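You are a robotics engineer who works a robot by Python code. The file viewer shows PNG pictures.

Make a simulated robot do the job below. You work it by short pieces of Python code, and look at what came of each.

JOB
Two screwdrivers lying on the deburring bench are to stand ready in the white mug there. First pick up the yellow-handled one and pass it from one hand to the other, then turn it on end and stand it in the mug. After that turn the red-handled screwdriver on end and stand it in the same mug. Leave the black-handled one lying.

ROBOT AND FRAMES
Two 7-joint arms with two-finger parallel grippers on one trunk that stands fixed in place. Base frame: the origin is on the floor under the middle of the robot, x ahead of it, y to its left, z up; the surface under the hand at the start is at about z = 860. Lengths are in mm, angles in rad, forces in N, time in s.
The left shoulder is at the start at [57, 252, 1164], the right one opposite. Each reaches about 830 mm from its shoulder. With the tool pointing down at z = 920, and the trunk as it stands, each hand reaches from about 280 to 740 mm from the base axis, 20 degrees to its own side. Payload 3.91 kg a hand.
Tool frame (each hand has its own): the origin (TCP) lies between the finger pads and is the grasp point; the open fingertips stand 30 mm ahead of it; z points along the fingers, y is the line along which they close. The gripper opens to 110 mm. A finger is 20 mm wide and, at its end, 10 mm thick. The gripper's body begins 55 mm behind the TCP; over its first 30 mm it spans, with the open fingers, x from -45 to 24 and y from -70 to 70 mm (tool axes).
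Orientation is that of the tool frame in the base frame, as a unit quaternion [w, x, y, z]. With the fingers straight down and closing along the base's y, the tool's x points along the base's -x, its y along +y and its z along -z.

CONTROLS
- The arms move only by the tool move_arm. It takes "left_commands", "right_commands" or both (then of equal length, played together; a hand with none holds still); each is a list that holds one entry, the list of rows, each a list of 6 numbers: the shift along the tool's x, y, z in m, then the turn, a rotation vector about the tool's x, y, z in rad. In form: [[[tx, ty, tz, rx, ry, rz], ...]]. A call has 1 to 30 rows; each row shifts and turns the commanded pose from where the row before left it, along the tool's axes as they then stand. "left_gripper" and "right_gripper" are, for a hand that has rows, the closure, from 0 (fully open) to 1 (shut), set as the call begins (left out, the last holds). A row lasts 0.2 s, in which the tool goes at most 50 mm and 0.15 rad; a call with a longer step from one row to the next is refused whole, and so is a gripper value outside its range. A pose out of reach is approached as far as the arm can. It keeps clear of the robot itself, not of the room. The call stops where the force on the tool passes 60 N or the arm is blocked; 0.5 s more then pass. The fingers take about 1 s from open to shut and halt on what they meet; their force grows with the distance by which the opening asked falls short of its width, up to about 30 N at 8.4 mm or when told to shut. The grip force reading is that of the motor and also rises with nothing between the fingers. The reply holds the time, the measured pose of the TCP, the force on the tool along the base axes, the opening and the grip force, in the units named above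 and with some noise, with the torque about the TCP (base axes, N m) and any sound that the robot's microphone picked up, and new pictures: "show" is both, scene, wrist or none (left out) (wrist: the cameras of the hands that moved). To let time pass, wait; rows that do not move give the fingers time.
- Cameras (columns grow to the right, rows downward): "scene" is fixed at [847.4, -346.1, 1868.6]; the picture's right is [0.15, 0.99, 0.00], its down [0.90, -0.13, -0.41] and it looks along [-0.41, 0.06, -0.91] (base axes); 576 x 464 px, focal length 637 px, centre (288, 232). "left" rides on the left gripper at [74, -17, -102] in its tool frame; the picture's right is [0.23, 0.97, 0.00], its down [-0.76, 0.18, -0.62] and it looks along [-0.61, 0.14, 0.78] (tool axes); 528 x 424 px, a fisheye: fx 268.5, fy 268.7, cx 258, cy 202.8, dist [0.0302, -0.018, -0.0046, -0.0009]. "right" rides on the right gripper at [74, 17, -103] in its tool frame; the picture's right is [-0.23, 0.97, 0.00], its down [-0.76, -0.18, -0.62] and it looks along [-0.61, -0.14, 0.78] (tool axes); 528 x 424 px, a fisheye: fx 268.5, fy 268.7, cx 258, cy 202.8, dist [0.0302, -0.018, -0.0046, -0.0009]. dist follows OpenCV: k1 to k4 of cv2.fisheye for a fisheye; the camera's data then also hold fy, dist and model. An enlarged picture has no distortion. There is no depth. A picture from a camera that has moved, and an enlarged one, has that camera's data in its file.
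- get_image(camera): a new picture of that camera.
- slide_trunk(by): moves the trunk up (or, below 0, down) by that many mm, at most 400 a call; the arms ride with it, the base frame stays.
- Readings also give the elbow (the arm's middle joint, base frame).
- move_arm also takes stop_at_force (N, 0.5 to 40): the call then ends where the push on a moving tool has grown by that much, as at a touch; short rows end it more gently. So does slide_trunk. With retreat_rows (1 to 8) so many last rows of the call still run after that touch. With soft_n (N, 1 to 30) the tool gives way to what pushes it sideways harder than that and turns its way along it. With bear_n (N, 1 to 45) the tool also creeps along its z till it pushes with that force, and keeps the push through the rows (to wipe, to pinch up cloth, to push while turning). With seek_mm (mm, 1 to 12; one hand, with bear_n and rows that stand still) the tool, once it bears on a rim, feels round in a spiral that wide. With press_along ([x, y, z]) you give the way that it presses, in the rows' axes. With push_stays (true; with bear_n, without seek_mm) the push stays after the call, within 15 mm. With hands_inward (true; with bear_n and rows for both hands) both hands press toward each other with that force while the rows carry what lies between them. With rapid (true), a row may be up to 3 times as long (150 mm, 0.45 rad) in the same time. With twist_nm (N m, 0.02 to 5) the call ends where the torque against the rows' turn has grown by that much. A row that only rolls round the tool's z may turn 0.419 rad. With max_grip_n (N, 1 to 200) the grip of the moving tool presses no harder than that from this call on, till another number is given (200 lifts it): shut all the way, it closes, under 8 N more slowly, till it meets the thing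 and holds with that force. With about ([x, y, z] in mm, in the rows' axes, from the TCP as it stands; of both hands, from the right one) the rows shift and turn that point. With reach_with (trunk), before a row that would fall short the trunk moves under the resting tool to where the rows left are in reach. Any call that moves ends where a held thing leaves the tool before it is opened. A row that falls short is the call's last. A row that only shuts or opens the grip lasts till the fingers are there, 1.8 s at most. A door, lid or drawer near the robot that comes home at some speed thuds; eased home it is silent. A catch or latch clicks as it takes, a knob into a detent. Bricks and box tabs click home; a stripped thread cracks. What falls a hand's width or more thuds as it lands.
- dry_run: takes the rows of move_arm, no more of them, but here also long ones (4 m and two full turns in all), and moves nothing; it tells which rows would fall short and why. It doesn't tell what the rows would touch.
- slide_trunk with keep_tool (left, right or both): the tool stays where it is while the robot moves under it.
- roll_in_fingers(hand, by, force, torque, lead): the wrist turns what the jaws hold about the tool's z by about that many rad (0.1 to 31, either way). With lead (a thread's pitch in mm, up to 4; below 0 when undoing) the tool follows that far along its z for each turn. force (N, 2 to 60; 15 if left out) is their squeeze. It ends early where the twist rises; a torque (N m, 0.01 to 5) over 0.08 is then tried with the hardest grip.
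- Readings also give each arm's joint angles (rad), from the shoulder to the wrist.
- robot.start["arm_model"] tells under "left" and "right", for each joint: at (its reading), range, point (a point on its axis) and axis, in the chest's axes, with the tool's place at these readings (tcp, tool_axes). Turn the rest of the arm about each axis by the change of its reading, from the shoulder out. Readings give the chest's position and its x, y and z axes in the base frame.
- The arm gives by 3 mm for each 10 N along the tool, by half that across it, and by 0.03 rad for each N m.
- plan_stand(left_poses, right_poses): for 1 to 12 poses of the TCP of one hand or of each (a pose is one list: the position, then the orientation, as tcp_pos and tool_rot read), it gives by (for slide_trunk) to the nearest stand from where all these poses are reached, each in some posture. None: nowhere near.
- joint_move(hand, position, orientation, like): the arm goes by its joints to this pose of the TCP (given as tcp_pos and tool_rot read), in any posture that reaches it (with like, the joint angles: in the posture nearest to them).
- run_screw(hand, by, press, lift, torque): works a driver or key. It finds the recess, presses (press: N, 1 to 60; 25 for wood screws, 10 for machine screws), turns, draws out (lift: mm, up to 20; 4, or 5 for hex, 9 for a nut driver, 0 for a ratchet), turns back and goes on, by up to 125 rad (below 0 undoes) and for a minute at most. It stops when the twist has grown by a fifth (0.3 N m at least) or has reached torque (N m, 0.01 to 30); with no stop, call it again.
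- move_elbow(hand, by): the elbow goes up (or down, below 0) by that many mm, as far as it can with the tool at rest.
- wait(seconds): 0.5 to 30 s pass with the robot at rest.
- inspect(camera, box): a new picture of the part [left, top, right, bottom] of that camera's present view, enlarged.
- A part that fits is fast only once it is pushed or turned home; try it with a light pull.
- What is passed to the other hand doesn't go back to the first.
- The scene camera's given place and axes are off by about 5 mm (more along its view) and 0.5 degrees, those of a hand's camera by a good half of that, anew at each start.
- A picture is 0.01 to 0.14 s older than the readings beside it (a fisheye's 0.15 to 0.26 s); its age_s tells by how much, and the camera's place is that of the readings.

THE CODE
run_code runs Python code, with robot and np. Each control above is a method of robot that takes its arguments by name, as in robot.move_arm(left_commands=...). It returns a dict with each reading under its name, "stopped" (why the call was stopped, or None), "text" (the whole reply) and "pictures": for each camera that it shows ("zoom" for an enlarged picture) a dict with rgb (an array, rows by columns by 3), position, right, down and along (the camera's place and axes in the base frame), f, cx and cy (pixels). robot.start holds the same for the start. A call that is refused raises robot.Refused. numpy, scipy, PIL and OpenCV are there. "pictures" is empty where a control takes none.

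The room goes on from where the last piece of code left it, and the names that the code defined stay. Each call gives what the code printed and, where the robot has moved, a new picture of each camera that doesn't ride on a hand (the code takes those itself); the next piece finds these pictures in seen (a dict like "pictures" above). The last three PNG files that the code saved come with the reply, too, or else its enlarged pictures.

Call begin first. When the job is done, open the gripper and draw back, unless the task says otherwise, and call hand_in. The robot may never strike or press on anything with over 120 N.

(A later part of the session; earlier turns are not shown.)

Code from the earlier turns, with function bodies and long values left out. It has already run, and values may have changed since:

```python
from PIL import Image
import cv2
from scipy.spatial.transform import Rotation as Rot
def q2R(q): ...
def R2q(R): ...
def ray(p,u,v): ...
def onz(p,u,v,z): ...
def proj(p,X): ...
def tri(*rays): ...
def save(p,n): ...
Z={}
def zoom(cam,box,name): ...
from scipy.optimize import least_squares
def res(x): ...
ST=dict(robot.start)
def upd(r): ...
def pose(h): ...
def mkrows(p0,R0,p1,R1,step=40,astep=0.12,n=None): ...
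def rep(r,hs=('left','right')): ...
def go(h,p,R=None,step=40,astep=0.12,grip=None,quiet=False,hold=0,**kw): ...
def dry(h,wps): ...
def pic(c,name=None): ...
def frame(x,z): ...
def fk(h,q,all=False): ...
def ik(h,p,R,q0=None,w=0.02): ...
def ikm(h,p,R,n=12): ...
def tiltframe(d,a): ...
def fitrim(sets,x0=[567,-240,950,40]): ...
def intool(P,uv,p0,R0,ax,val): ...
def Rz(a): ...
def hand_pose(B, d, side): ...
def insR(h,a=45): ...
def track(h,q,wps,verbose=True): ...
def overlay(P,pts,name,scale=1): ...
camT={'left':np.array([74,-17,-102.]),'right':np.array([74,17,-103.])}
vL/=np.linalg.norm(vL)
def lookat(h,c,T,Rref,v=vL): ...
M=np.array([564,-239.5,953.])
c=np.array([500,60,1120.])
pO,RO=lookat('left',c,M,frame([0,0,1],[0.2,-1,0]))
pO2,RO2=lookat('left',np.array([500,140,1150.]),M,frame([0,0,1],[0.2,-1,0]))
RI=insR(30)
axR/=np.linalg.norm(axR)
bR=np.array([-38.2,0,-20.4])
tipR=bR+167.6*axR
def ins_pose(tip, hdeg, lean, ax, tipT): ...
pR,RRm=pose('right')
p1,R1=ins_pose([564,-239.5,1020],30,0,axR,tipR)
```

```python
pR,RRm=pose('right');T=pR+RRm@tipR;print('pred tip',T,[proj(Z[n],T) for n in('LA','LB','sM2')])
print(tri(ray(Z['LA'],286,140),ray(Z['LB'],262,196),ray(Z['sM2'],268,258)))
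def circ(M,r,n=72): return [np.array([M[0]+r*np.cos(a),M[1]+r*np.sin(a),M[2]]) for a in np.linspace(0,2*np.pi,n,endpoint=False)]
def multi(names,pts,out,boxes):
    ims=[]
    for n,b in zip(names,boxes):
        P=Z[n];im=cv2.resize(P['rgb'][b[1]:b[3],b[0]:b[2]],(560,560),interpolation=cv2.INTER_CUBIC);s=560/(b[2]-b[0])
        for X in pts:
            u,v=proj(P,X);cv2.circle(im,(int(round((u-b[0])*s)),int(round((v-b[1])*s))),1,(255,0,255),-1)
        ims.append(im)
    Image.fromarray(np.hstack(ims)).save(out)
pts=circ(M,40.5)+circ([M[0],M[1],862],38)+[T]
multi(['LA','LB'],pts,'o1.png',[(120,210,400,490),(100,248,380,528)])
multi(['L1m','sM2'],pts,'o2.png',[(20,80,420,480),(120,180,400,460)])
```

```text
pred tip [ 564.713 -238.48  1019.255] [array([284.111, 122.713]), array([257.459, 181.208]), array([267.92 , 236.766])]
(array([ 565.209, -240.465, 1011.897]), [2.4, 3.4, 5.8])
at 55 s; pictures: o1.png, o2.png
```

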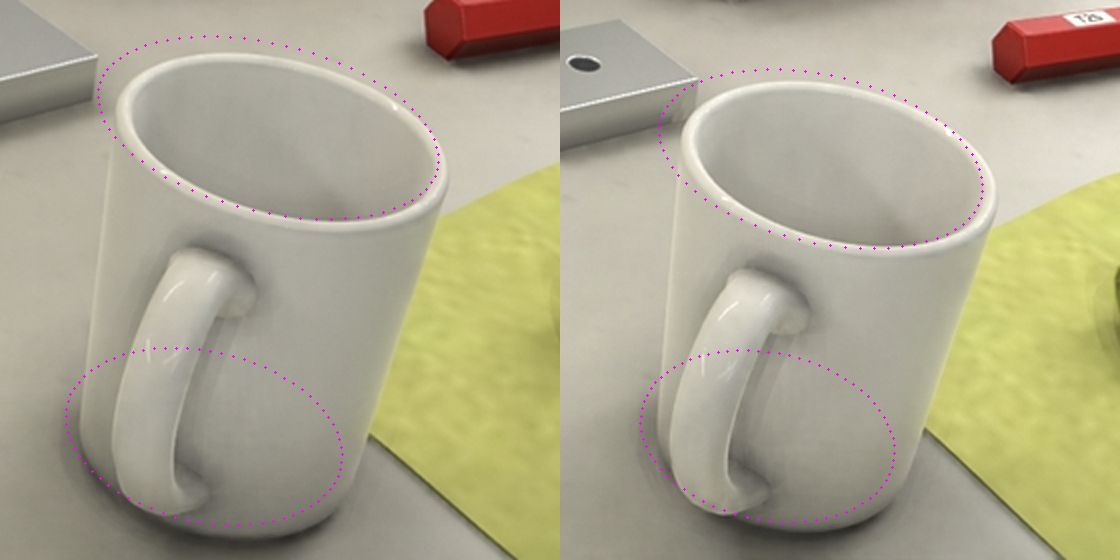

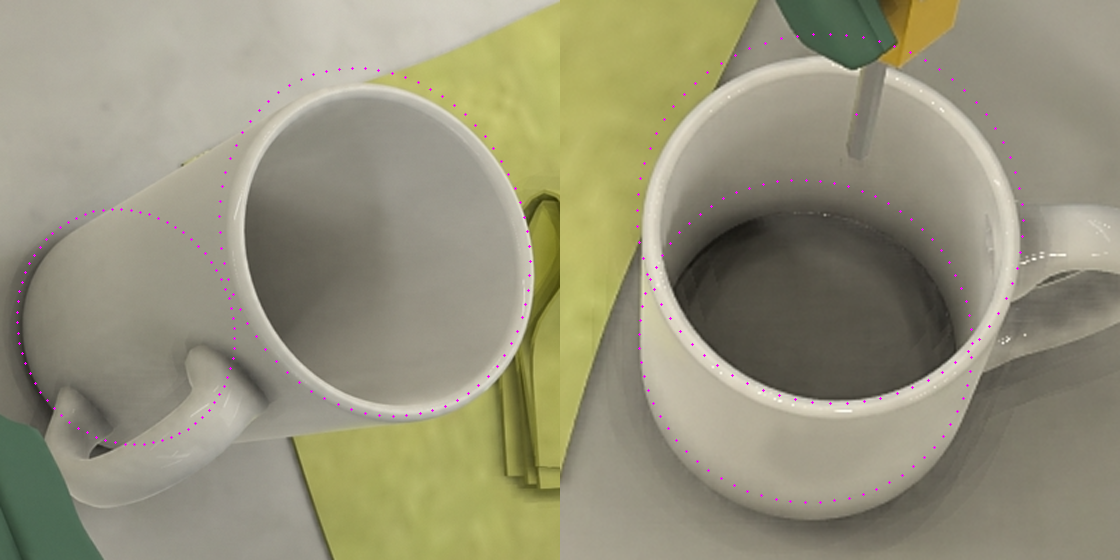

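```python
def cv(pts,s,off,x0=0): return [((u-x0)/s+off[0],v/s+off[1]) for u,v in pts]
RIM={'LA':cv([(123,108),(232,57),(338,80),(415,125),(441,180),(345,225),(250,212),(165,173)],2,(120,210)),
'LB':cv([(690,138),(800,86),(900,108),(965,150),(990,203),(895,252),(800,238),(725,195)],2,(100,248),560),
'L1m':cv([(237,220),(275,125),(355,90),(460,128),(528,270),(485,378),(405,412),(290,360)],1.4,(20,80)),
'sM2':cv([(652,240),(705,108),(820,62),(955,110),(1012,240),(965,352),(840,410),(700,350)],2,(120,180),560)}
def corr(P,e):
    A=np.column_stack([P['right'],P['down'],P['along']]);Q=dict(P)
    A2=A@Rot.from_rotvec(e[3:6]).as_matrix()
    Q['position']=P['position']+A@e[:3];Q['right'],Q['down'],Q['along']=A2.T;return Q
pT,RT=pose('right')
pH5=np.array([620.7,-64.4,1091.0]);RH5=frame([0.708,-0.706,-0.003],[0.706,0.708,0])
p2=np.array([659.1,-81.1,935.6]);R2=q2R([0.188,0.805,-0.454,0.331])
def resB(x):
    eL,eS=x[0:6],x[6:12];Mx=x[12:16];tT=x[16:19];t1=x[19:22];l1=x[22:25];t2=x[25:28];l2=x[28:31]
    C=lambda n: corr(Z[n],eS if n[0]=='s' else eL)
    r=list(eL[:3]/3)+list(eL[3:]/0.005)+list(eS[:3]/5)+list(eS[3:]/0.009)
    for n,pts in RIM.items():
        for uv in pts:
            X=onz(C(n),*uv,Mx[2]);r.append((np.hypot(*(X[:2]-Mx[:2]))-Mx[3])/0.8)
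    def ob(n,uv,X,s=0.8):
        P=C(n);D=np.linalg.norm(X-P['position']);r.extend((proj(P,X)-uv)*D/P['f']/s)
    for n,uv in(('LA',(286,140)),('LB',(262,196)),('sM2',(268,258))): ob(n,uv,pT+RT@tT)
    ob('sH5',(418,430),pH5+RH5@tT)
    r.extend((tT-tipR)/4)
    for n,uv in(('l_yel',(91,336)),('L1y',(297,61)),('s_yel',(104,409))): ob(n,uv,t1)
    for n,uv in(('l_yel',(339,282)),('L1y',(245.5,409.5)),('s_yel',(368,174))): ob(n,uv,l1)
    for n,uv in(('L3y',(295,67)),('s_yel2',(97,404))): ob(n,uv,t2)
    for n,uv in(('L3y',(263,343)),('L5y',(252.5,220.5)),('s_yel2',(367,169))): ob(n,uv,l2)
    r+=[(t1[2]-871.2)/1,(t2[2]-871.2)/1,(l1[2]-882.5)/1,(l2[2]-882.5)/1]
    for uv,X in(((115,194),(9,-33.1,29)),((416,260),(9,33.1,29)),((387,327),(-10,33.1,29))): ob('L2y',uv,p2+R2@X,1.5)
    return np.array(r)
x0=np.r_[np.zeros(12),M,38,tipR,728,-190,871,665,-84,882,720,-260,871,656,-153,882]
s=least_squares(resB,x0,x_scale=np.r_[[1]*3,[.002]*3,[1]*3,[.002]*3,[1]*19]);x=s.x
print(x[:6],x[6:12],'\nmug',x[12:16],'tipT',x[16:19],x[19:]);print(s.fun.round(1))
eL,eS=x[:6].copy(),x[6:12].copy()
```

```text
[-1.027  1.042 -3.108  0.01   0.005 -0.003] [-7.203 -1.481 -8.842  0.006  0.003 -0.002] 
mug [ 560.636 -242.494  954.213   38.317] tipT [84.252 -2.894 97.345] [ 726.037 -192.107  870.858  661.461  -84.187  881.946  720.768 -263.51   870.904  656.162 -155.561  881.42 ]
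[-0.3  0.3 -1.   2.1  1.  -0.6 -1.4 -0.3 -1.8  0.7  0.3 -0.2  0.6  0.1 -1.  -0.5 -0.  -0.8 -0.3  0.6 -1.  -0.4  0.3  0.1  1.1  0.5  0.3 -1.8  0.7
  0.9  0.3  0.5  0.8 -0.4 -0.5 -0.  -0.6 -0.3  0.   0.7  0.3 -0.4  0.4 -0.3 -0.4 -0.5 -1.4 -0.3 -0.2 -1.4 -0.5  0.9  0.8 -0.7 -0.   0.5  0.6  1.6
  0.3  0.3  0.8 -0.1  0.2  0.9 -0.4  0.9  0.   0.2 -0.1  0.2  0.   0.4 -1.5 -0.6  0.4  0.6 -1.  -0.3 -0.3 -0.6 -1.1  0.7  0.6 -0.7  0.1 -0.6  0. ]
at 55 s; pictures: none, as the robot has not moved
```

```python
M=np.array([560.6,-242.5,954.5]);tipR=np.array([83.5,-1.5,98.0])
hv=np.array([np.cos(np.radians(30)),np.sin(np.radians(30)),0])
def tipat(e,z): return np.array([M[0],M[1],z])+e*hv
pa,Ra=ins_pose(tipat(-3,975),30,11,axR,tipR);pb,_=ins_pose(tipat(-3,885),30,11,axR,tipR)
dry('right',[(pa,Ra),(pb,Ra),(pb-[0,0,25],Ra)])
go('right',pa,Ra,step=12,astep=0.05,hold=2)
zoom('left',[170,0,370,200],'LC');
go('right',pb,Ra,step=5,stop_at_force=3,hold=2)
zoom('left',[170,0,370,200],'LD');
zoom('scene',[280,235,400,355],'sM3');
```

```text
every row is in reach
t 56.3 stopped: None
  right [571.5, -236.8, 1102.5] x [-0.711 -0.413 -0.569] z [ 0.493  0.285 -0.822] F [0.6, -0.3, -1.2] w 24.7 gf 30.2 
     q [2.489, 0.951, -1.883, 1.862, 1.63, -1.014, 0.408] elb [254.3, -505.7, 1247.4]
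LC (528, 528, 3) 531.8 228.6 533.4
t 60.4 stopped: None
  right [565.6, -237.1, 1014.6] x [-0.718 -0.406 -0.566] z [ 0.49   0.282 -0.825] F [-1.3, 0.4, -0.6] w 24.7 gf 29.8 
     q [2.367, 0.967, -1.97, 1.929, 1.438, -0.864, 0.517] elb [263.8, -512.3, 1214.3]
LD (528, 528, 3) 531.8 228.6 533.4
sM3 (464, 576, 3) 2464.7 86.9 -11.6
at 60 s; pictures: scene, LC.png, LD.png, sM3.png
```

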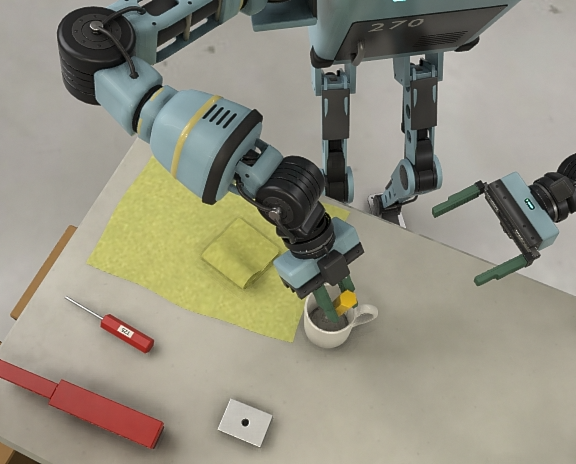

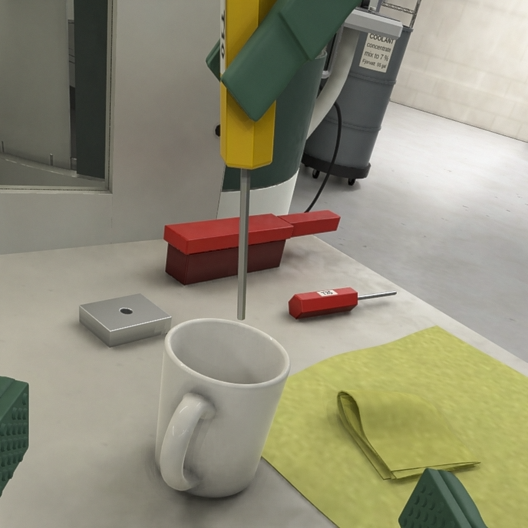

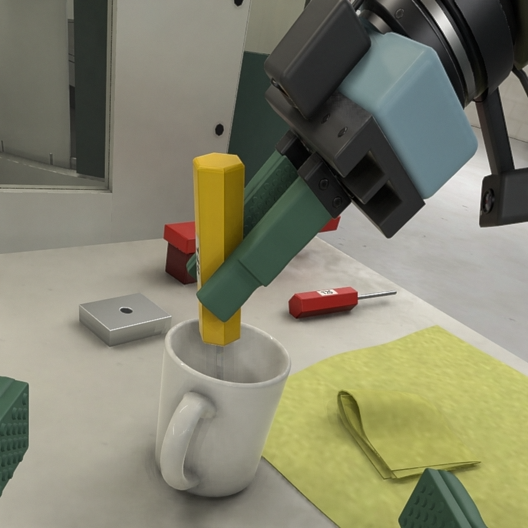

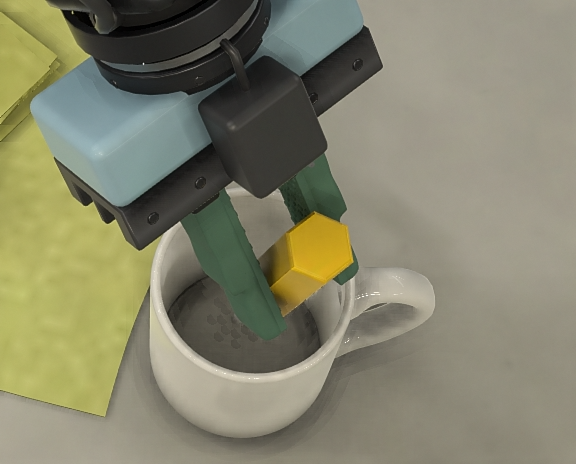

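```python
def tipinfo(tT,ax):
    p,R=pose('right');T=p+R@tT;d=R@ax;rel=T-M;nv=np.cross([0,0,1],hv)
    print('tip',T,'along h %.1f side %.1f'%(rel@hv,rel@nv),'lean',np.degrees(np.arcsin(-d@hv)).round(1),np.degrees(np.arcsin(-d@nv)).round(1));return T
print(pa,pb);tipinfo(tipR,axR)
pc,Rc=ins_pose(tipat(-1,882),30,11,axR,tipR)
go('right',pc,Rc,step=2,hold=3,quiet=True);tipinfo(tipR,axR)
p,R=pose('right')
go('right',p-[0,0,22],R,step=1.2,stop_at_force=2);tipinfo(tipR,axR)
zoom('left',[185,40,325,180],'LE');
zoom('scene',[295,265,385,355],'sM4');
```

```text
[ 569.116 -235.851 1103.018] [ 569.116 -235.851 1013.018]
tip [ 554.483 -244.748  886.551] along h -6.4 side 1.1 lean 10.9 -0.2
tip [ 559.839 -242.28   882.067] along h -0.5 side 0.6 lean 11.3 0.3
t 65.4 stopped: stopped in row 15 (right hand): the force on the tool changed by as much as was asked; the commanded pose now lies on the row's line, as far along as the tool got
  right [571.5, -233.3, 994.7] x [-0.715 -0.42  -0.559] z [ 0.485  0.278 -0.829] F [0.0, -0.4, -0.4] w 24.7 gf 30.1 
     q [2.323, 0.946, -1.972, 1.904, 1.407, -0.838, 0.517] elb [269.7, -505.7, 1210.1]
tip [ 560.139 -242.38   866.767] along h -0.3 side 0.3 lean 11.3 0.3
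LE (528, 528, 3) 851.8 275.4 600.4
sM4 (464, 576, 3) 3286.2 19.9 -170.1
at 65 s; pictures: scene, LE.png, sM4.png
```

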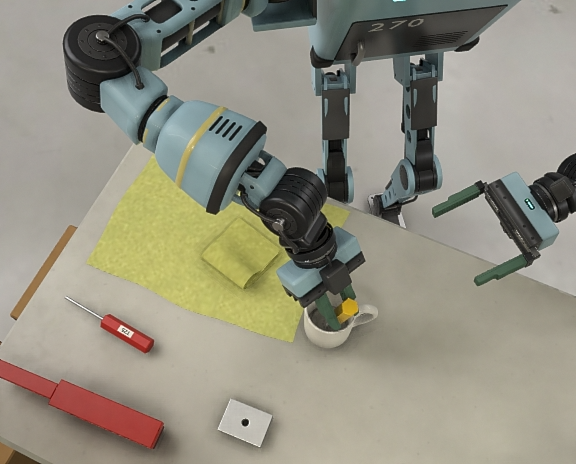

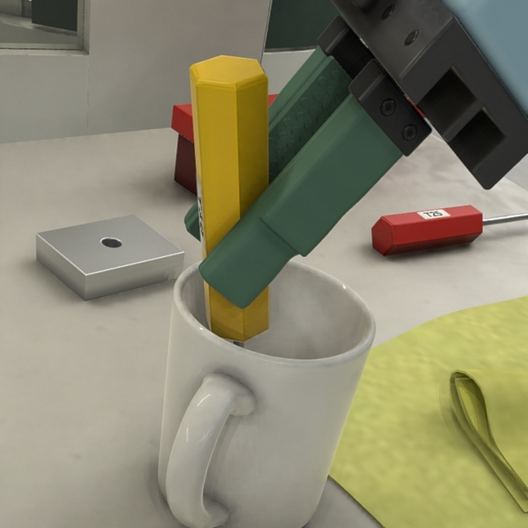

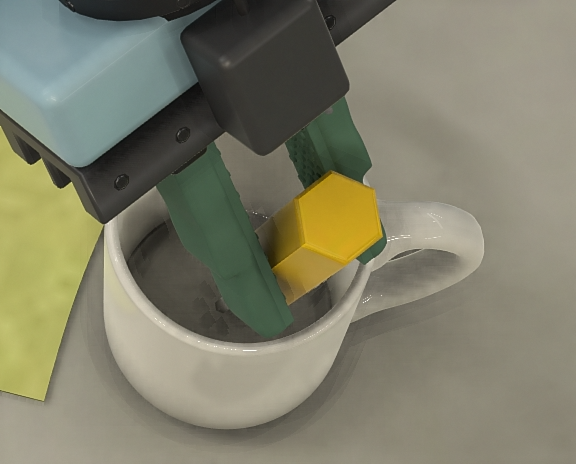

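```python
p,R=pose('right')
go('right',p+[0,0,1.5],R,step=2,quiet=True)
p,R=pose('right')
go('right',p+5.2*hv,R,step=1,stop_at_force=2,hold=2);T=tipinfo(tipR,axR)
p,R=pose('right')
go('right',p-[0,0,T[2]-864.5],R,step=0.6,stop_at_force=1.5);T=tipinfo(tipR,axR)
zoom('left',[185,40,325,180],'LF');
zoom('scene',[295,265,385,355],'sM5');
zoom('right',[150,0,370,220],'R7z');
```

```text
t 68.7 stopped: None
  right [576.8, -229.8, 996.6] x [-0.715 -0.42  -0.559] z [ 0.485  0.278 -0.829] F [0.5, -0.3, -0.9] w 24.7 gf 29.6 
     q [2.316, 0.93, -1.965, 1.881, 1.415, -0.84, 0.508] elb [273.2, -504.1, 1209.6]
tip [ 565.439 -238.88   868.667] along h 6.0 side 0.7 lean 11.3 0.3
t 70.0 stopped: stopped in row 4 (right hand): the force on the tool changed by as much as was asked; the commanded pose now lies on the row's line, as far along as the tool got
  right [577.0, -229.6, 995.2] x [-0.715 -0.42  -0.559] z [ 0.485  0.278 -0.829] F [-0.6, 0.5, -0.3] w 24.7 gf 30.0 
     q [2.314, 0.93, -1.965, 1.881, 1.414, -0.838, 0.51] elb [271.9, -500.6, 1204.7]
tip [ 565.639 -238.68   867.267] along h 6.3 side 0.8 lean 11.3 0.3
LF (528, 528, 3) 851.8 275.4 600.4
sM5 (464, 576, 3) 3286.2 19.9 -170.1
R7z (528, 528, 3) 486.3 258.2 491.3
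at 70 s; pictures: scene, LF.png, sM5.png, R7z.png
```

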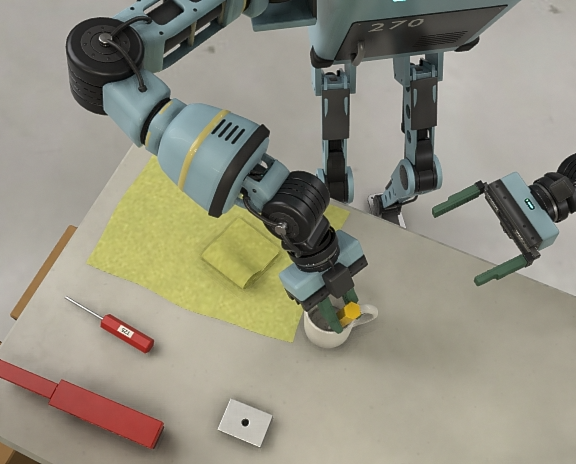

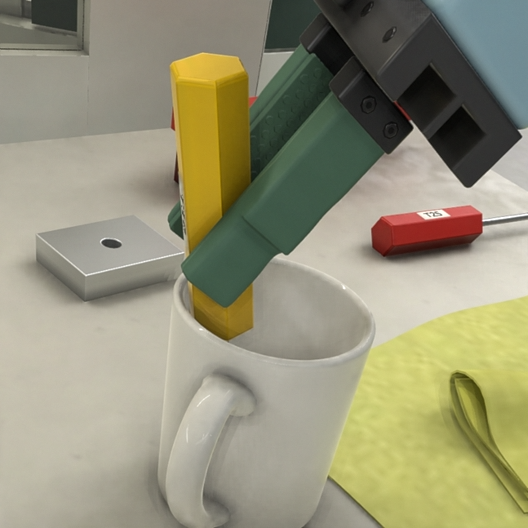

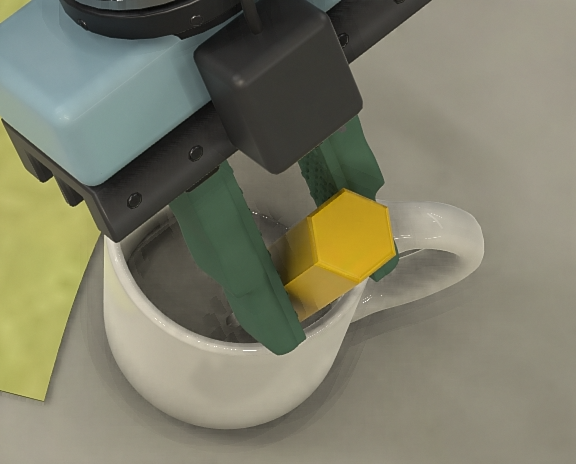

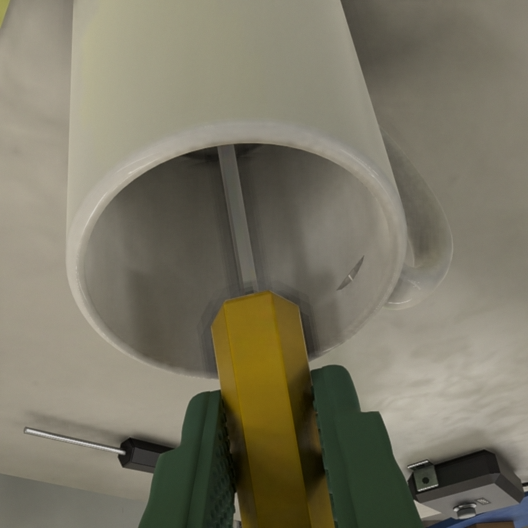

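```python
r=upd(robot.move_arm(right_commands=[[[0]*6]*5],right_gripper=1-31/110));rep(r,('right',))
zoom('right',[150,0,370,220],'R8z');
r=upd(robot.move_arm(right_commands=[[[0]*6]*6],right_gripper=1-46/110));rep(r,('right',))
zoom('left',[185,40,325,180],'LG');
zoom('right',[150,0,370,220],'R9z');
```

```text
t 71.3 stopped: None
  right [577.0, -229.6, 995.1] x [-0.715 -0.42  -0.559] z [ 0.485  0.278 -0.829] F [0.0, -0.4, 1.0] w 30.5 gf 0.0 
     q [2.314, 0.93, -1.965, 1.881, 1.414, -0.838, 0.51] elb [271.9, -500.6, 1204.7]
R8z (528, 528, 3) 486.3 258.2 491.3
t 72.9 stopped: None
  right [577.0, -229.6, 995.1] x [-0.715 -0.42  -0.559] z [ 0.485  0.278 -0.829] F [0.9, 0.0, 0.4] w 45.6 gf 0.1 
     q [2.314, 0.93, -1.965, 1.881, 1.414, -0.838, 0.51] elb [271.9, -500.6, 1204.7]
LG (528, 528, 3) 851.8 275.4 600.4
R9z (528, 528, 3) 486.3 258.2 491.3
at 73 s; pictures: scene, R8z.png, LG.png, R9z.png
```

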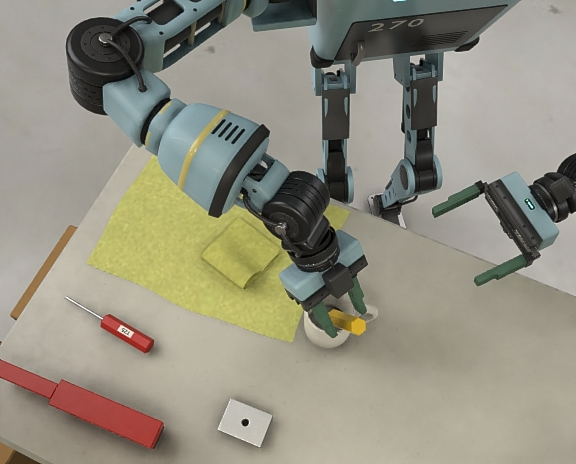

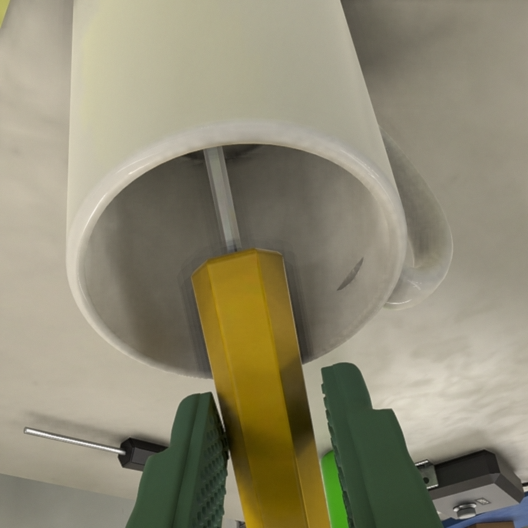

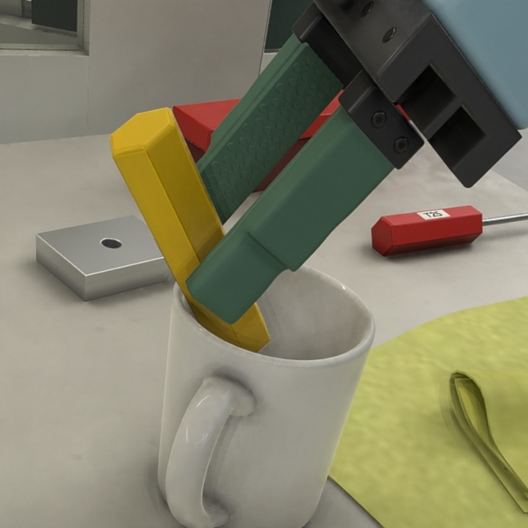

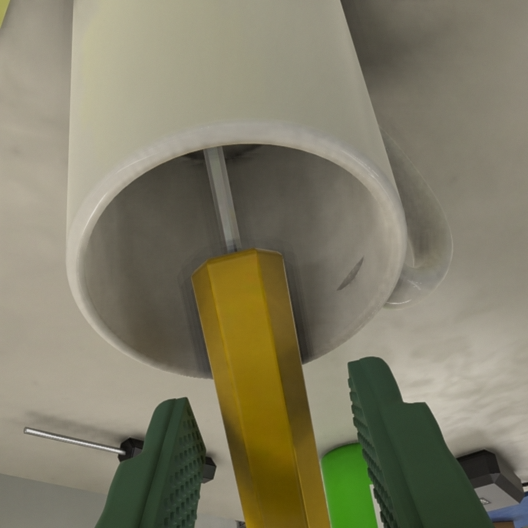

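```python
p,R=pose('right')
go('right',p-40*R[:,2],R,step=8,quiet=True)
p,R=pose('right')
go('right',p-90*R[:,2]-30*hv,R,step=20,hold=2)
zoom('left',[185,40,325,180],'LH');
zoom('scene',[295,265,385,355],'sM6');
pic('right','R10');
```

```text
t 76.3 stopped: None
  right [487.6, -281.7, 1103.3] x [-0.719 -0.416 -0.557] z [ 0.482  0.28  -0.831] F [0.0, 0.1, -0.5] w 45.6 gf 0.1 
     q [2.522, 1.223, -1.861, 2.133, 1.606, -1.11, 0.412] elb [181.7, -552.3, 1228.8]
LH (528, 528, 3) 851.8 275.4 600.4
sM6 (464, 576, 3) 3286.2 19.9 -170.1
at 76 s; pictures: scene, LH.png, sM6.png, R10.png
```

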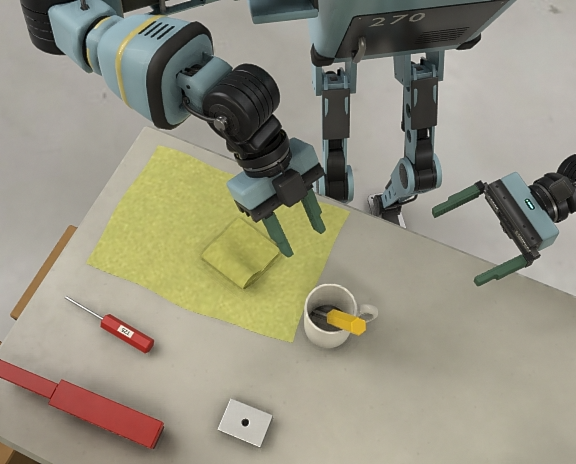

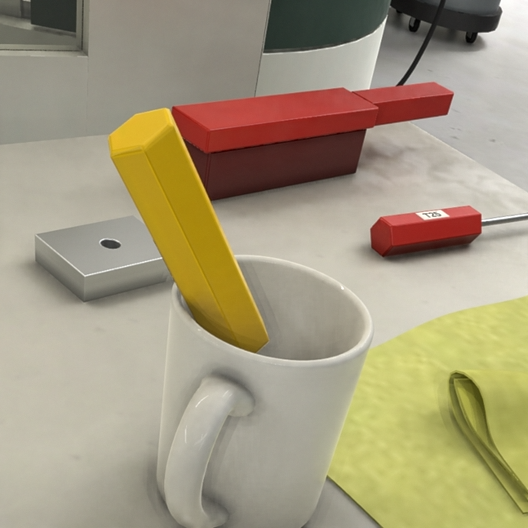

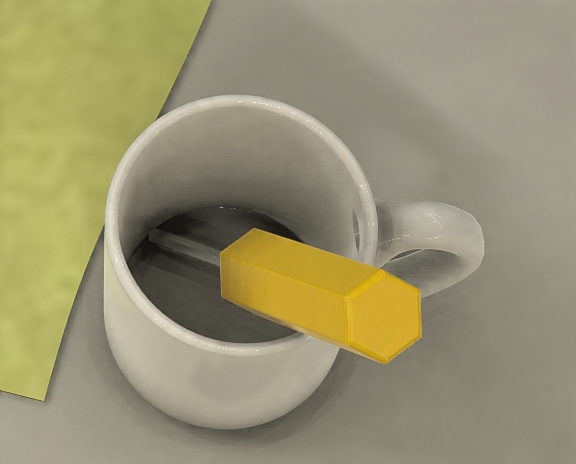

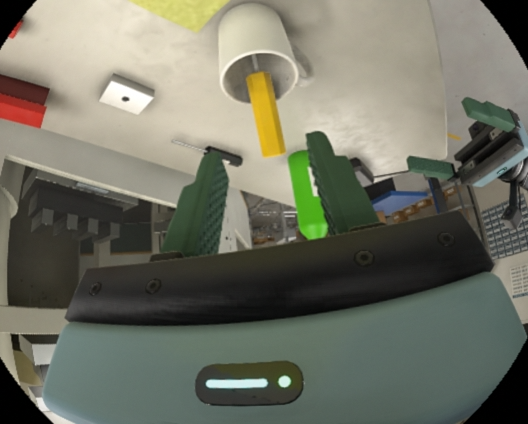

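```python
CS=lambda n: corr(Z[n],eS); CL=lambda n: corr(Z[n],eL)
yt=onz(CS('sM6'),151,236,868);yb,e=tri(ray(CS('sM6'),384,316),ray(CL('LH'),141,133))
v=yb-yt;print(yt,yb,e,np.linalg.norm(v),'lean',np.degrees(np.arccos(v[2]/np.linalg.norm(v))),'dir',np.degrees(np.arctan2(v[1],v[0])),np.linalg.norm((yt-M)[:2]))
zoom('scene',[55,275,175,375],'s_red2');
rt=onz(CS('s_red2'),58,103,871.5);rn=onz(CS('s_red2'),232,205,871.5);rb=onz(CS('s_red2'),452,331,871.5)
dr=(rt-rb)/np.linalg.norm(rt-rb);print(rt,rn,rb,dr,np.linalg.norm(rt-rb))
print('brush',[onz(CS('s_red2') if 0 else corr(seen['scene'],eS),*uv,900) for uv in[(0,362),(62,380),(163,421),(152,447)]])
q0=ST['right_joint angles']
for a in (25,35):
    RRd=tiltframe(dr,a);Gr=rb+38*dr;Pr=Gr-26*RRd[:,2];print(a,Pr)
    ax=RRd.T@dr;tT=RRd.T@(rt-Pr)
    pi,Ri=ins_pose(tipat(10,867),30,-20,ax,tT)
    wps=[(np.array([500,-450,1100.]),frame(dr,[0,0,-1])),(Pr+[0,0,120],RRd),(Pr,RRd),(Pr+[0,0,200],RRd),(pi+[0,0,120],Ri),(pi,Ri)]
    track('right',q0,wps);dry('right',wps)
```

```text
[ 534.348 -261.283  868.   ] [ 610.579 -215.438 1011.655] [0.0, 0.0] 168.9664143066336 lean 31.766736437556055 dir 31.02222231806006 32.279501890817656
s_red2 (464, 576, 3) 2957.6 1090.7 -199.5
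[ 452.784 -664.783  871.5  ] [ 499.817 -604.264  871.5  ] [ 556.281 -530.205  871.5  ] [-0.61  -0.793  0.   ] 169.7728792161243
brush [array([ 555.659, -755.731,  900.   ]), array([ 597.413, -661.24 ,  900.   ]), array([ 680.368, -512.953,  900.   ]), array([ 714.875, -531.202,  900.   ])]
25 [ 539.814 -551.617  895.064]
    [ 2.53  1.12 -1.93  1.54  1.79 -1.7  -0.52] worst 0.0 elbow [ 208. -540. 1243.]
    [ 2.31  0.88 -2.12  1.06  1.58 -1.73 -0.81] worst 0.0 elbow [ 282. -492. 1224.]
    [ 2.08  0.84 -2.13  1.    1.58 -1.51 -0.76] worst 0.0 elbow [ 298. -484. 1170.]
    [ 2.44  0.84 -2.1   1.    1.58 -1.86 -0.89] worst 0.0 elbow [ 280. -483. 1255.]
    [ 1.94  1.46 -1.64  2.32 -0.07 -0.34  1.58] worst 0.3 elbow [ 122. -580. 1159.]
    [ 1.53  1.37 -1.61  2.19 -0.93 -0.43  2.21] worst 0.3 elbow [ 142. -573. 1121.]
every row is in reach
35 [ 542.207 -548.506  892.798]
    [ 2.53  1.12 -1.93  1.54  1.79 -1.7  -0.52] worst 0.0 elbow [ 208. -540. 1243.]
    [ 2.28  0.78 -2.17  1.    1.53 -1.79 -0.8 ] worst 0.0 elbow [ 304. -469. 1221.]
    [ 2.04  0.73 -2.17  0.91  1.54 -1.59 -0.75] worst 0.0 elbow [ 321. -456. 1161.]
    [ 2.41  0.76 -2.17  0.95  1.52 -1.92 -0.89] worst 0.0 elbow [ 300. -463. 1254.]
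    [ 2.2   1.44 -1.79  2.31  0.65 -0.41  0.99] worst 0.2 elbow [ 128. -579. 1173.]
    [ 1.7   1.39 -1.67  2.23 -0.25 -0.35  1.63] worst 0.2 elbow [ 142. -575. 1136.]
every row is in reach
at 76 s; pictures: scene, s_red2.png
```

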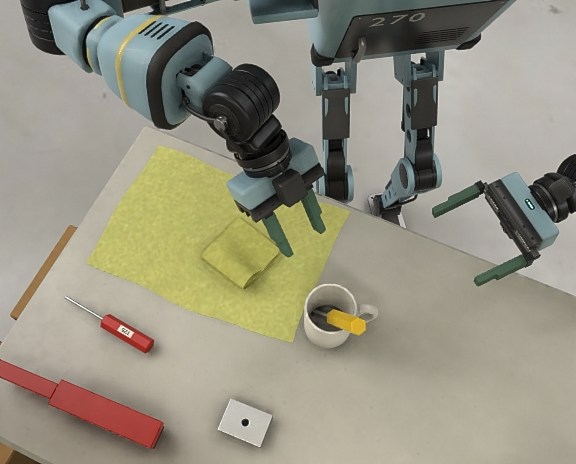

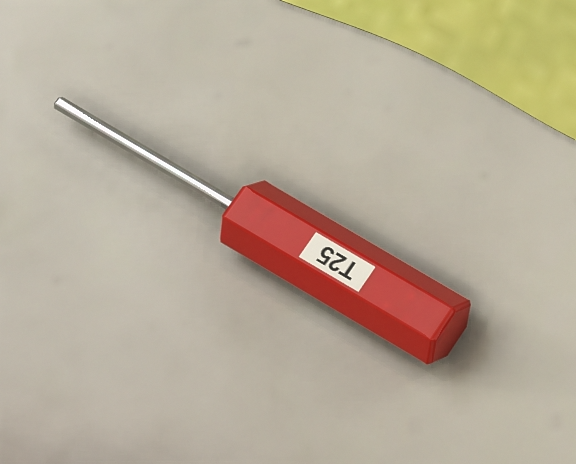

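```python
RRd=tiltframe(dr,32);Gr=rb+38*dr;Pr=Gr-26*RRd[:,2]
go('right',[500,-450,1100.],frame(dr,[0,0,-1]),step=30,quiet=True,grip=0.5)
go('right',Pr+[0,0,110],RRd,step=25,hold=3)
pic('right','R11');
zoom('right',[160,60,360,260],'R11z');
```

```text
t 80.0 stopped: None
  right [544.8, -548.1, 1003.5] x [-0.517 -0.669  0.534] z [-0.324 -0.425 -0.845] F [0.2, 0.9, 0.5] w 54.8 gf 0.1 
     q [2.225, 0.801, -2.114, 0.993, 1.513, -1.763, -0.801] elb [302.1, -473.4, 1213.6]
R11z (528, 528, 3) 613.8 258.1 383.2
at 80 s; pictures: scene, R11.png, R11z.png
```

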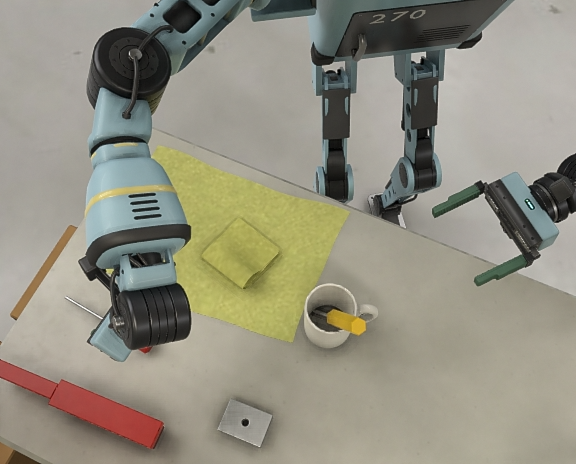

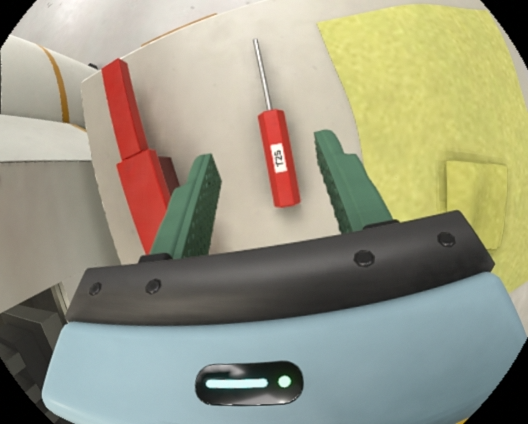

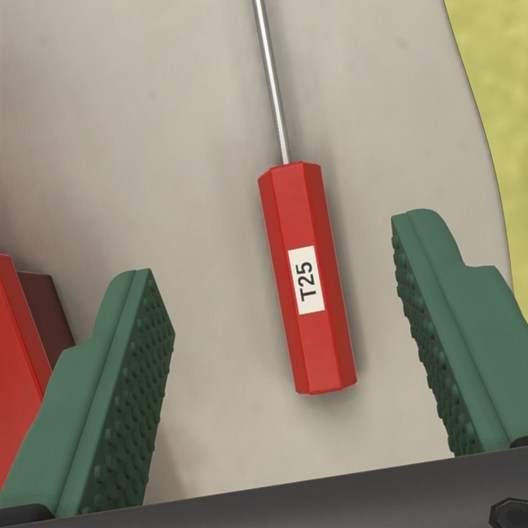

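```python
p11,R11=pose('right')
pR2=np.array([581.2,-102.4,1093.4]);RR2=frame([0.708,-0.706,-0.003],[0.706,0.708,0])
rim7=[(76,255),(110,185),(232,132),(330,150),(400,225),(385,300),(110,338),(170,368)]
def resR(x):
    e=x[:6];lab=x[6:9];C=lambda n: corr(Z[n],e)
    r=list(e[:3]/3)+list(e[3:]/0.005)
    def ob(P,uv,X,s=0.8):
        D=np.linalg.norm(X-P['position']);r.extend((proj(P,X)-uv)*D/P['f']/s)
    for uv,X in(((149,269),(9,-27.4,29)),((175,335),(-10,-27.4,29)),((392,216),(9,27.4,29))): ob(C('R11z'),uv,p11+R11@X,1)
    for uv,X in(((153,328),(9,-30.1,29)),((179,378),(-10,-30.1,29)),((384,279),(9,30.1,29))): ob(C('R2z'),uv,pR2+RR2@X,1)
    for uv in rim7:
        X=onz(C('R7z'),*uv,954.2);r.append((np.hypot(*(X[:2]-M[:2]))-38.3)/2)
    ob(C('R11z'),(306,281),lab);ob(C('r_red'),(331,303),lab,1.5);ob(CS('s_red2'),(337,262),lab,2);r.append((lab[2]-883)/1)
    return np.array(r)
s=least_squares(resR,np.r_[np.zeros(6),530,-565,883],x_scale=np.r_[[1]*3,[.002]*3,[1]*3]);print(s.x,s.fun.round(1));eR=s.x[:6].copy()
CR=lambda n: corr(Z[n],eR)
c=[onz(CR('R11z'),*uv,871.5) for uv in [(258,180),(321,166),(295,392),(357,383)]]
nk=(c[0]+c[1])/2;bt2=(c[2]+c[3])/2;tp=onz(CR('R11'),255,39,871.5);d=tp-bt2
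print(nk,bt2,tp,np.linalg.norm(d),d/np.linalg.norm(d),np.linalg.norm(c[0]-c[1]),np.linalg.norm(c[2]-c[3]))
dr=d/np.linalg.norm(d);RRd=tiltframe(dr,32);Gr=bt2+38*dr;Pr=Gr-22*RRd[:,2];print(Pr)
go('right',Pr+[0,0,35],RRd,step=20,hold=3)
pic('right','R12');
zoom('right',[160,40,380,260],'R12z');
```

```text
[  -4.83     2.17     3.506   -0.001   -0.001   -0.003  529.892 -561.753  883.143] [-1.6  0.7  1.2 -0.2 -0.2 -0.6  0.7  0.9  0.4  0.7 -1.8  1.8  2.5 -0.2  1.2  1.4 -0.8  0.5 -1.3 -1.7 -1.7 -1.3  0.5  2.1  0.4  1.4 -0.8 -0.7  0.3
  0.1  2.2 -0.1  0.1]
[ 502.404 -595.456  871.5  ] [ 557.068 -526.119  871.5  ] [ 452.052 -660.88   871.5  ] 170.84725147972603 [-0.615 -0.789  0.   ] 25.83308658745028 25.981746921431075
[ 540.876 -546.897  890.157]
t 81.5 stopped: None
  right [539.0, -549.2, 924.2] x [-0.525 -0.668  0.527] z [-0.327 -0.413 -0.85 ] F [0.9, -0.8, -0.4] w 54.8 gf 0.0 
     q [2.063, 0.796, -2.08, 0.965, 1.499, -1.646, -0.752] elb [304.2, -470.3, 1176.7]
R12z (528, 528, 3) 531.3 231.0 400.3
at 82 s; pictures: scene, R12.png, R12z.png
```

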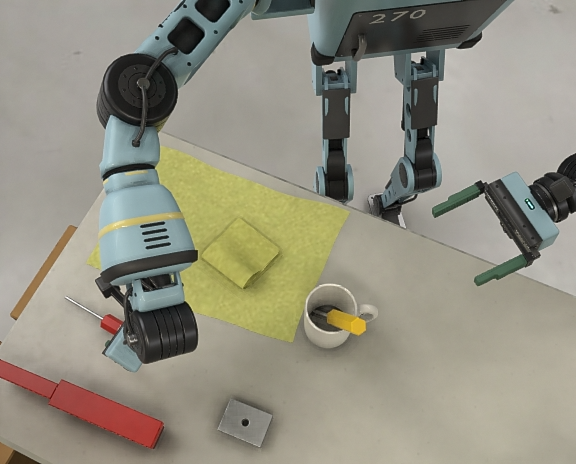

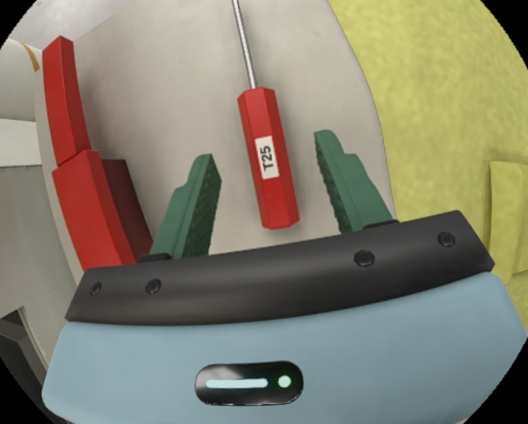

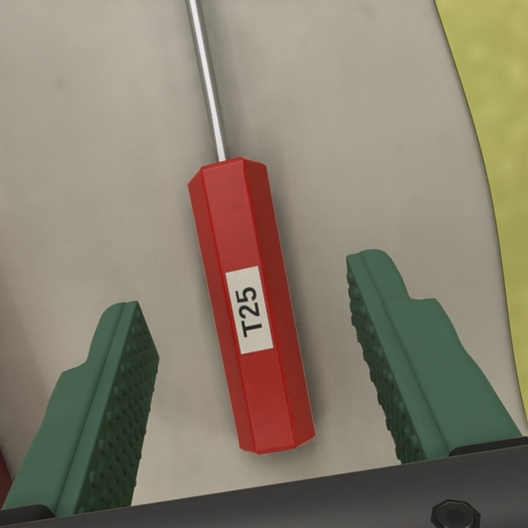

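```python
bc,e=tri(ray(CR('R11'),152,148),ray(CR('R12'),94,150),ray(corr(seen['scene'],eS),62,380));nr=np.cross([0,0,1],dr)
print('brush corner',bc,e,(bc-Gr)@nr,(bc-Gr)@dr)
b2=onz(corr(seen['scene'],eS),163,421,bc[2]);print(b2,(b2-Gr)@nr,(b2-Gr)@dr)
c=[onz(CR('R12z'),*uv,871.5) for uv in [(188,185),(267,165),(240,449),(316,436)]]
nk=(c[0]+c[1])/2;bt2=(c[2]+c[3])/2;print(nk,bt2,(nk-bt2)/np.linalg.norm(nk-bt2))
Gr=bt2+38*dr;Pr=Gr-23*RRd[:,2];print(Pr)
go('right',[Pr[0],Pr[1],901],RRd,step=6,stop_at_force=3,hold=1)
if not ST['stopped']: go('right',[Pr[0],Pr[1],884],RRd,step=1.5,stop_at_force=2.5)
pic('right','R13');
```

```text
brush corner [ 598.863 -658.18   898.69 ] [1.0, 2.6, 3.6] 114.14137411617648 40.47635360011992
[ 680.143 -513.167  898.69 ] 89.1177201009868 -123.86775415339389
[ 502.754 -595.435  871.5  ] [ 557.215 -525.952  871.5  ] [-0.617 -0.787  0.   ]
[ 541.349 -546.312  891.005]
t 83.0 stopped: None
  right [542.3, -546.2, 901.4] x [-0.517 -0.667  0.536] z [-0.326 -0.425 -0.844] F [-0.1, 0.8, 0.0] w 54.8 gf 0.0 
     q [2.032, 0.763, -2.119, 0.932, 1.522, -1.595, -0.747] elb [314.3, -464.1, 1167.3]
t 85.5 stopped: stopped in row 10 (right hand): the force on the tool changed by as much as was asked; the commanded pose now lies on the row's line, as far along as the tool got
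  right [542.3, -545.6, 891.9] x [-0.523 -0.672  0.525] z [-0.318 -0.417 -0.851] F [-0.9, -0.2, 0.1] w 54.8 gf 0.0 
     q [2.011, 0.766, -2.108, 0.932, 1.518, -1.573, -0.74] elb [311.3, -461.2, 1163.3]
at 85 s; pictures: scene, R13.png
```

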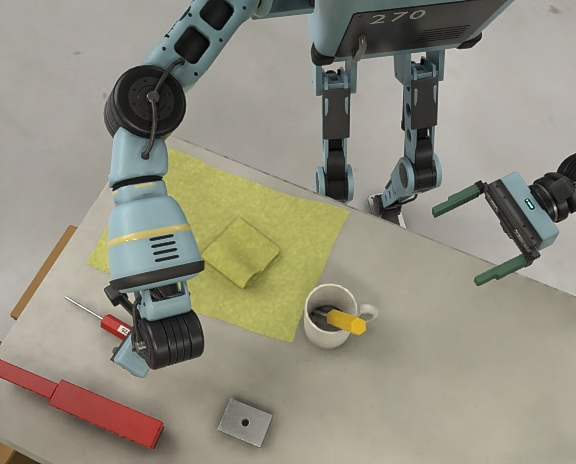

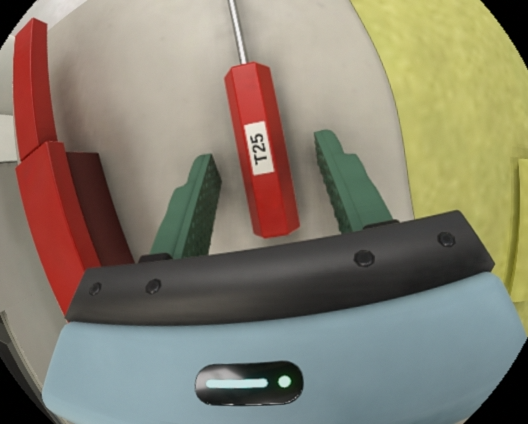

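```python
p,R=pose('right')
go('right',p+[0,0,0.7],R,quiet=True)
r=upd(robot.move_arm(right_commands=[[[0]*6]*6],right_gripper=1.0));rep(r,('right',))
pg,Rg=pose('right')
pic('right','R14')
ax2=Rg.T@dr;ax2[1]=0;ax2/=np.linalg.norm(ax2);b2T=Rg.T@(bt2-pg);print(b2T);b2T[1]=0;tip2=b2T+170*ax2;print(ax2,tip2)
if 20<ST['right_grip_width']<28:
    go('right',pg+[0,0,20],Rg,step=7,hold=2)
    pic('right','R15')
    if ST['right_grip_width']>20:
        go('right',pg+[-20,10,170],Rg,step=20,hold=3); pic('right','R16')
```

```text
t 87.7 stopped: None
  right [540.5, -547.8, 891.4] x [-0.522 -0.672  0.525] z [-0.317 -0.419 -0.851] F [0.3, -0.4, 0.4] w 24.7 gf 30.3 
     q [2.012, 0.768, -2.108, 0.935, 1.517, -1.574, -0.74] elb [313.6, -466.5, 1160.9]
[-33.861   0.214   2.476]
[0.851 0.    0.525] [110.782   0.     91.799]
t 88.8 stopped: None
  right [538.3, -547.1, 910.3] x [-0.522 -0.672  0.525] z [-0.317 -0.419 -0.851] F [0.3, -0.2, -0.3] w 24.7 gf 30.0 
     q [2.051, 0.791, -2.1, 0.97, 1.508, -1.609, -0.738] elb [307.7, -471.4, 1168.9]
t 91.1 stopped: None
  right [523.2, -537.1, 1064.3] x [-0.519 -0.673  0.527] z [-0.323 -0.416 -0.85 ] F [0.4, -0.3, 0.3] w 24.7 gf 30.5 
     q [2.306, 0.874, -2.026, 1.131, 1.473, -1.909, -0.764] elb [278.2, -489.6, 1240.2]
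at 91 s; pictures: scene, R14.png, R15.png, R16.png
```

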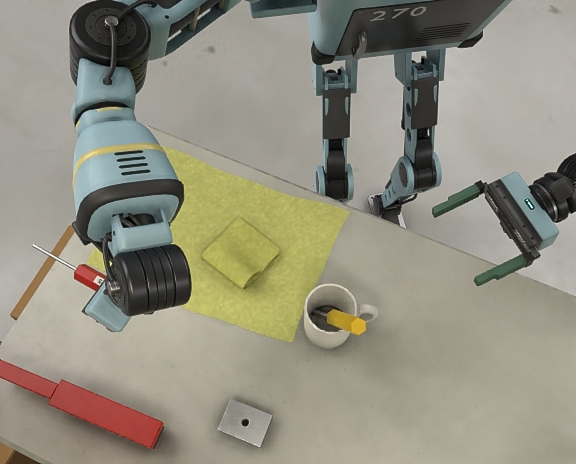

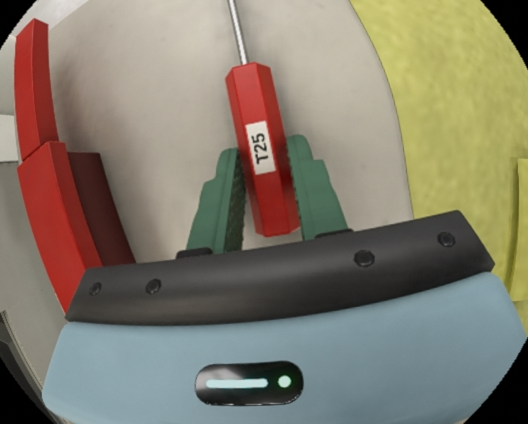

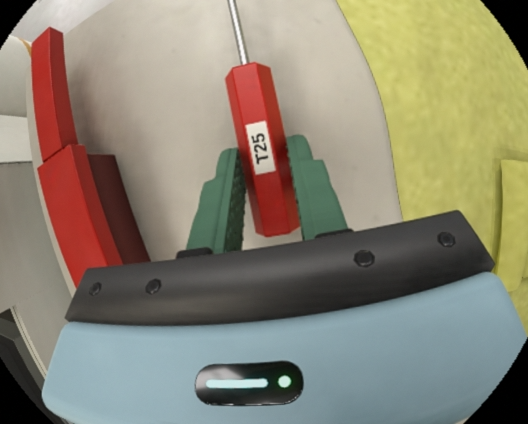

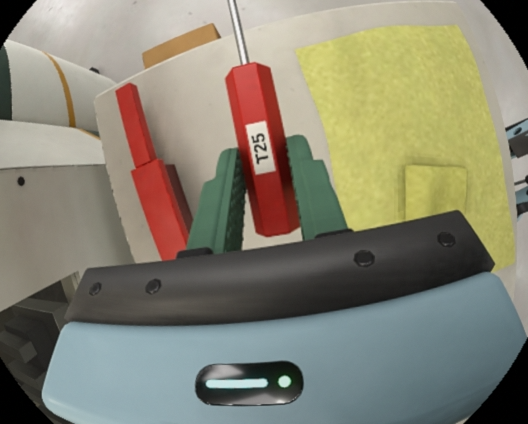

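```python
nv=np.cross([0,0,1],hv)
def mp(h,n,z): return np.array([M[0],M[1],z])+h*hv+n*nv
print('yellow',[((X-M)@hv,(X-M)@nv) for X in(yt,yb)])
def redpose(h,n,lean,back=0):
    p,R=ins_pose(mp(h,n,867),30,-lean,ax2,tip2);return p-back*(R@ax2),R
p1,R1=redpose(7,7,15,140)
mid=(np.array([490,-430,1130.]),ins_pose([0,0,0],0,0,ax2,tip2)[1])
wps=[mid,(p1,R1),redpose(7,7,15),redpose(17,7,24)]
track('right',ST['right_joint angles'],wps);dry('right',wps)
go('right',*mid,step=20,astep=0.1)
go('right',p1,R1,step=20,astep=0.08,hold=3);tipinfo(tip2,ax2)
zoom('left',[170,0,370,200],'LI');
zoom('scene',[250,225,400,355],'sM7');
```

```text
yellow [(np.float64(-32.12637837415981), np.float64(-3.140390880068488)), (np.float64(56.813910721567986), np.float64(-1.553425889763052))]
    [ 2.41  1.62 -1.81  2.25  1.01 -0.95  0.81] worst 0.0 elbow [  68. -586. 1175.]
    [ 2.32  1.51 -1.88  2.37  0.8  -0.45  0.86] worst 0.0 elbow [ 102. -583. 1184.]
    [ 1.74  1.33 -1.75  2.21 -0.2  -0.38  1.6 ] worst 0.1 elbow [ 157. -568. 1147.]
    [ 1.47  1.34 -1.58  2.19 -0.83 -0.42  2.09] worst 0.1 elbow [ 145. -570. 1126.]
every row is in reach
t 95.3 stopped: None
  right [490.6, -428.6, 1128.4] x [-0.524 -0.001 -0.852] z [ 0.852 -0.002 -0.524] F [0.1, 0.5, -0.6] w 24.7 gf 30.0 
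     q [2.327, 1.621, -1.688, 2.253, 1.025, -0.962, 0.806] elb [70.5, -584.9, 1166.7]
t 97.5 stopped: None
  right [483.3, -279.0, 1133.3] x [-0.253 -0.143 -0.957] z [ 0.832  0.472 -0.291] F [-0.3, 0.0, 0.3] w 24.7 gf 29.5 
     q [2.176, 1.52, -1.684, 2.384, 0.86, -0.483, 0.819] elb [101.9, -583.6, 1173.1]
tip [ 531.687 -251.548 1000.617] along h -29.6 side 6.6 lean -14.8 0.1
LI (528, 528, 3) 531.8 228.6 533.4
sM7 (464, 576, 3) 2275.1 155.9 25.0
at 98 s; pictures: scene, LI.png, sM7.png
```

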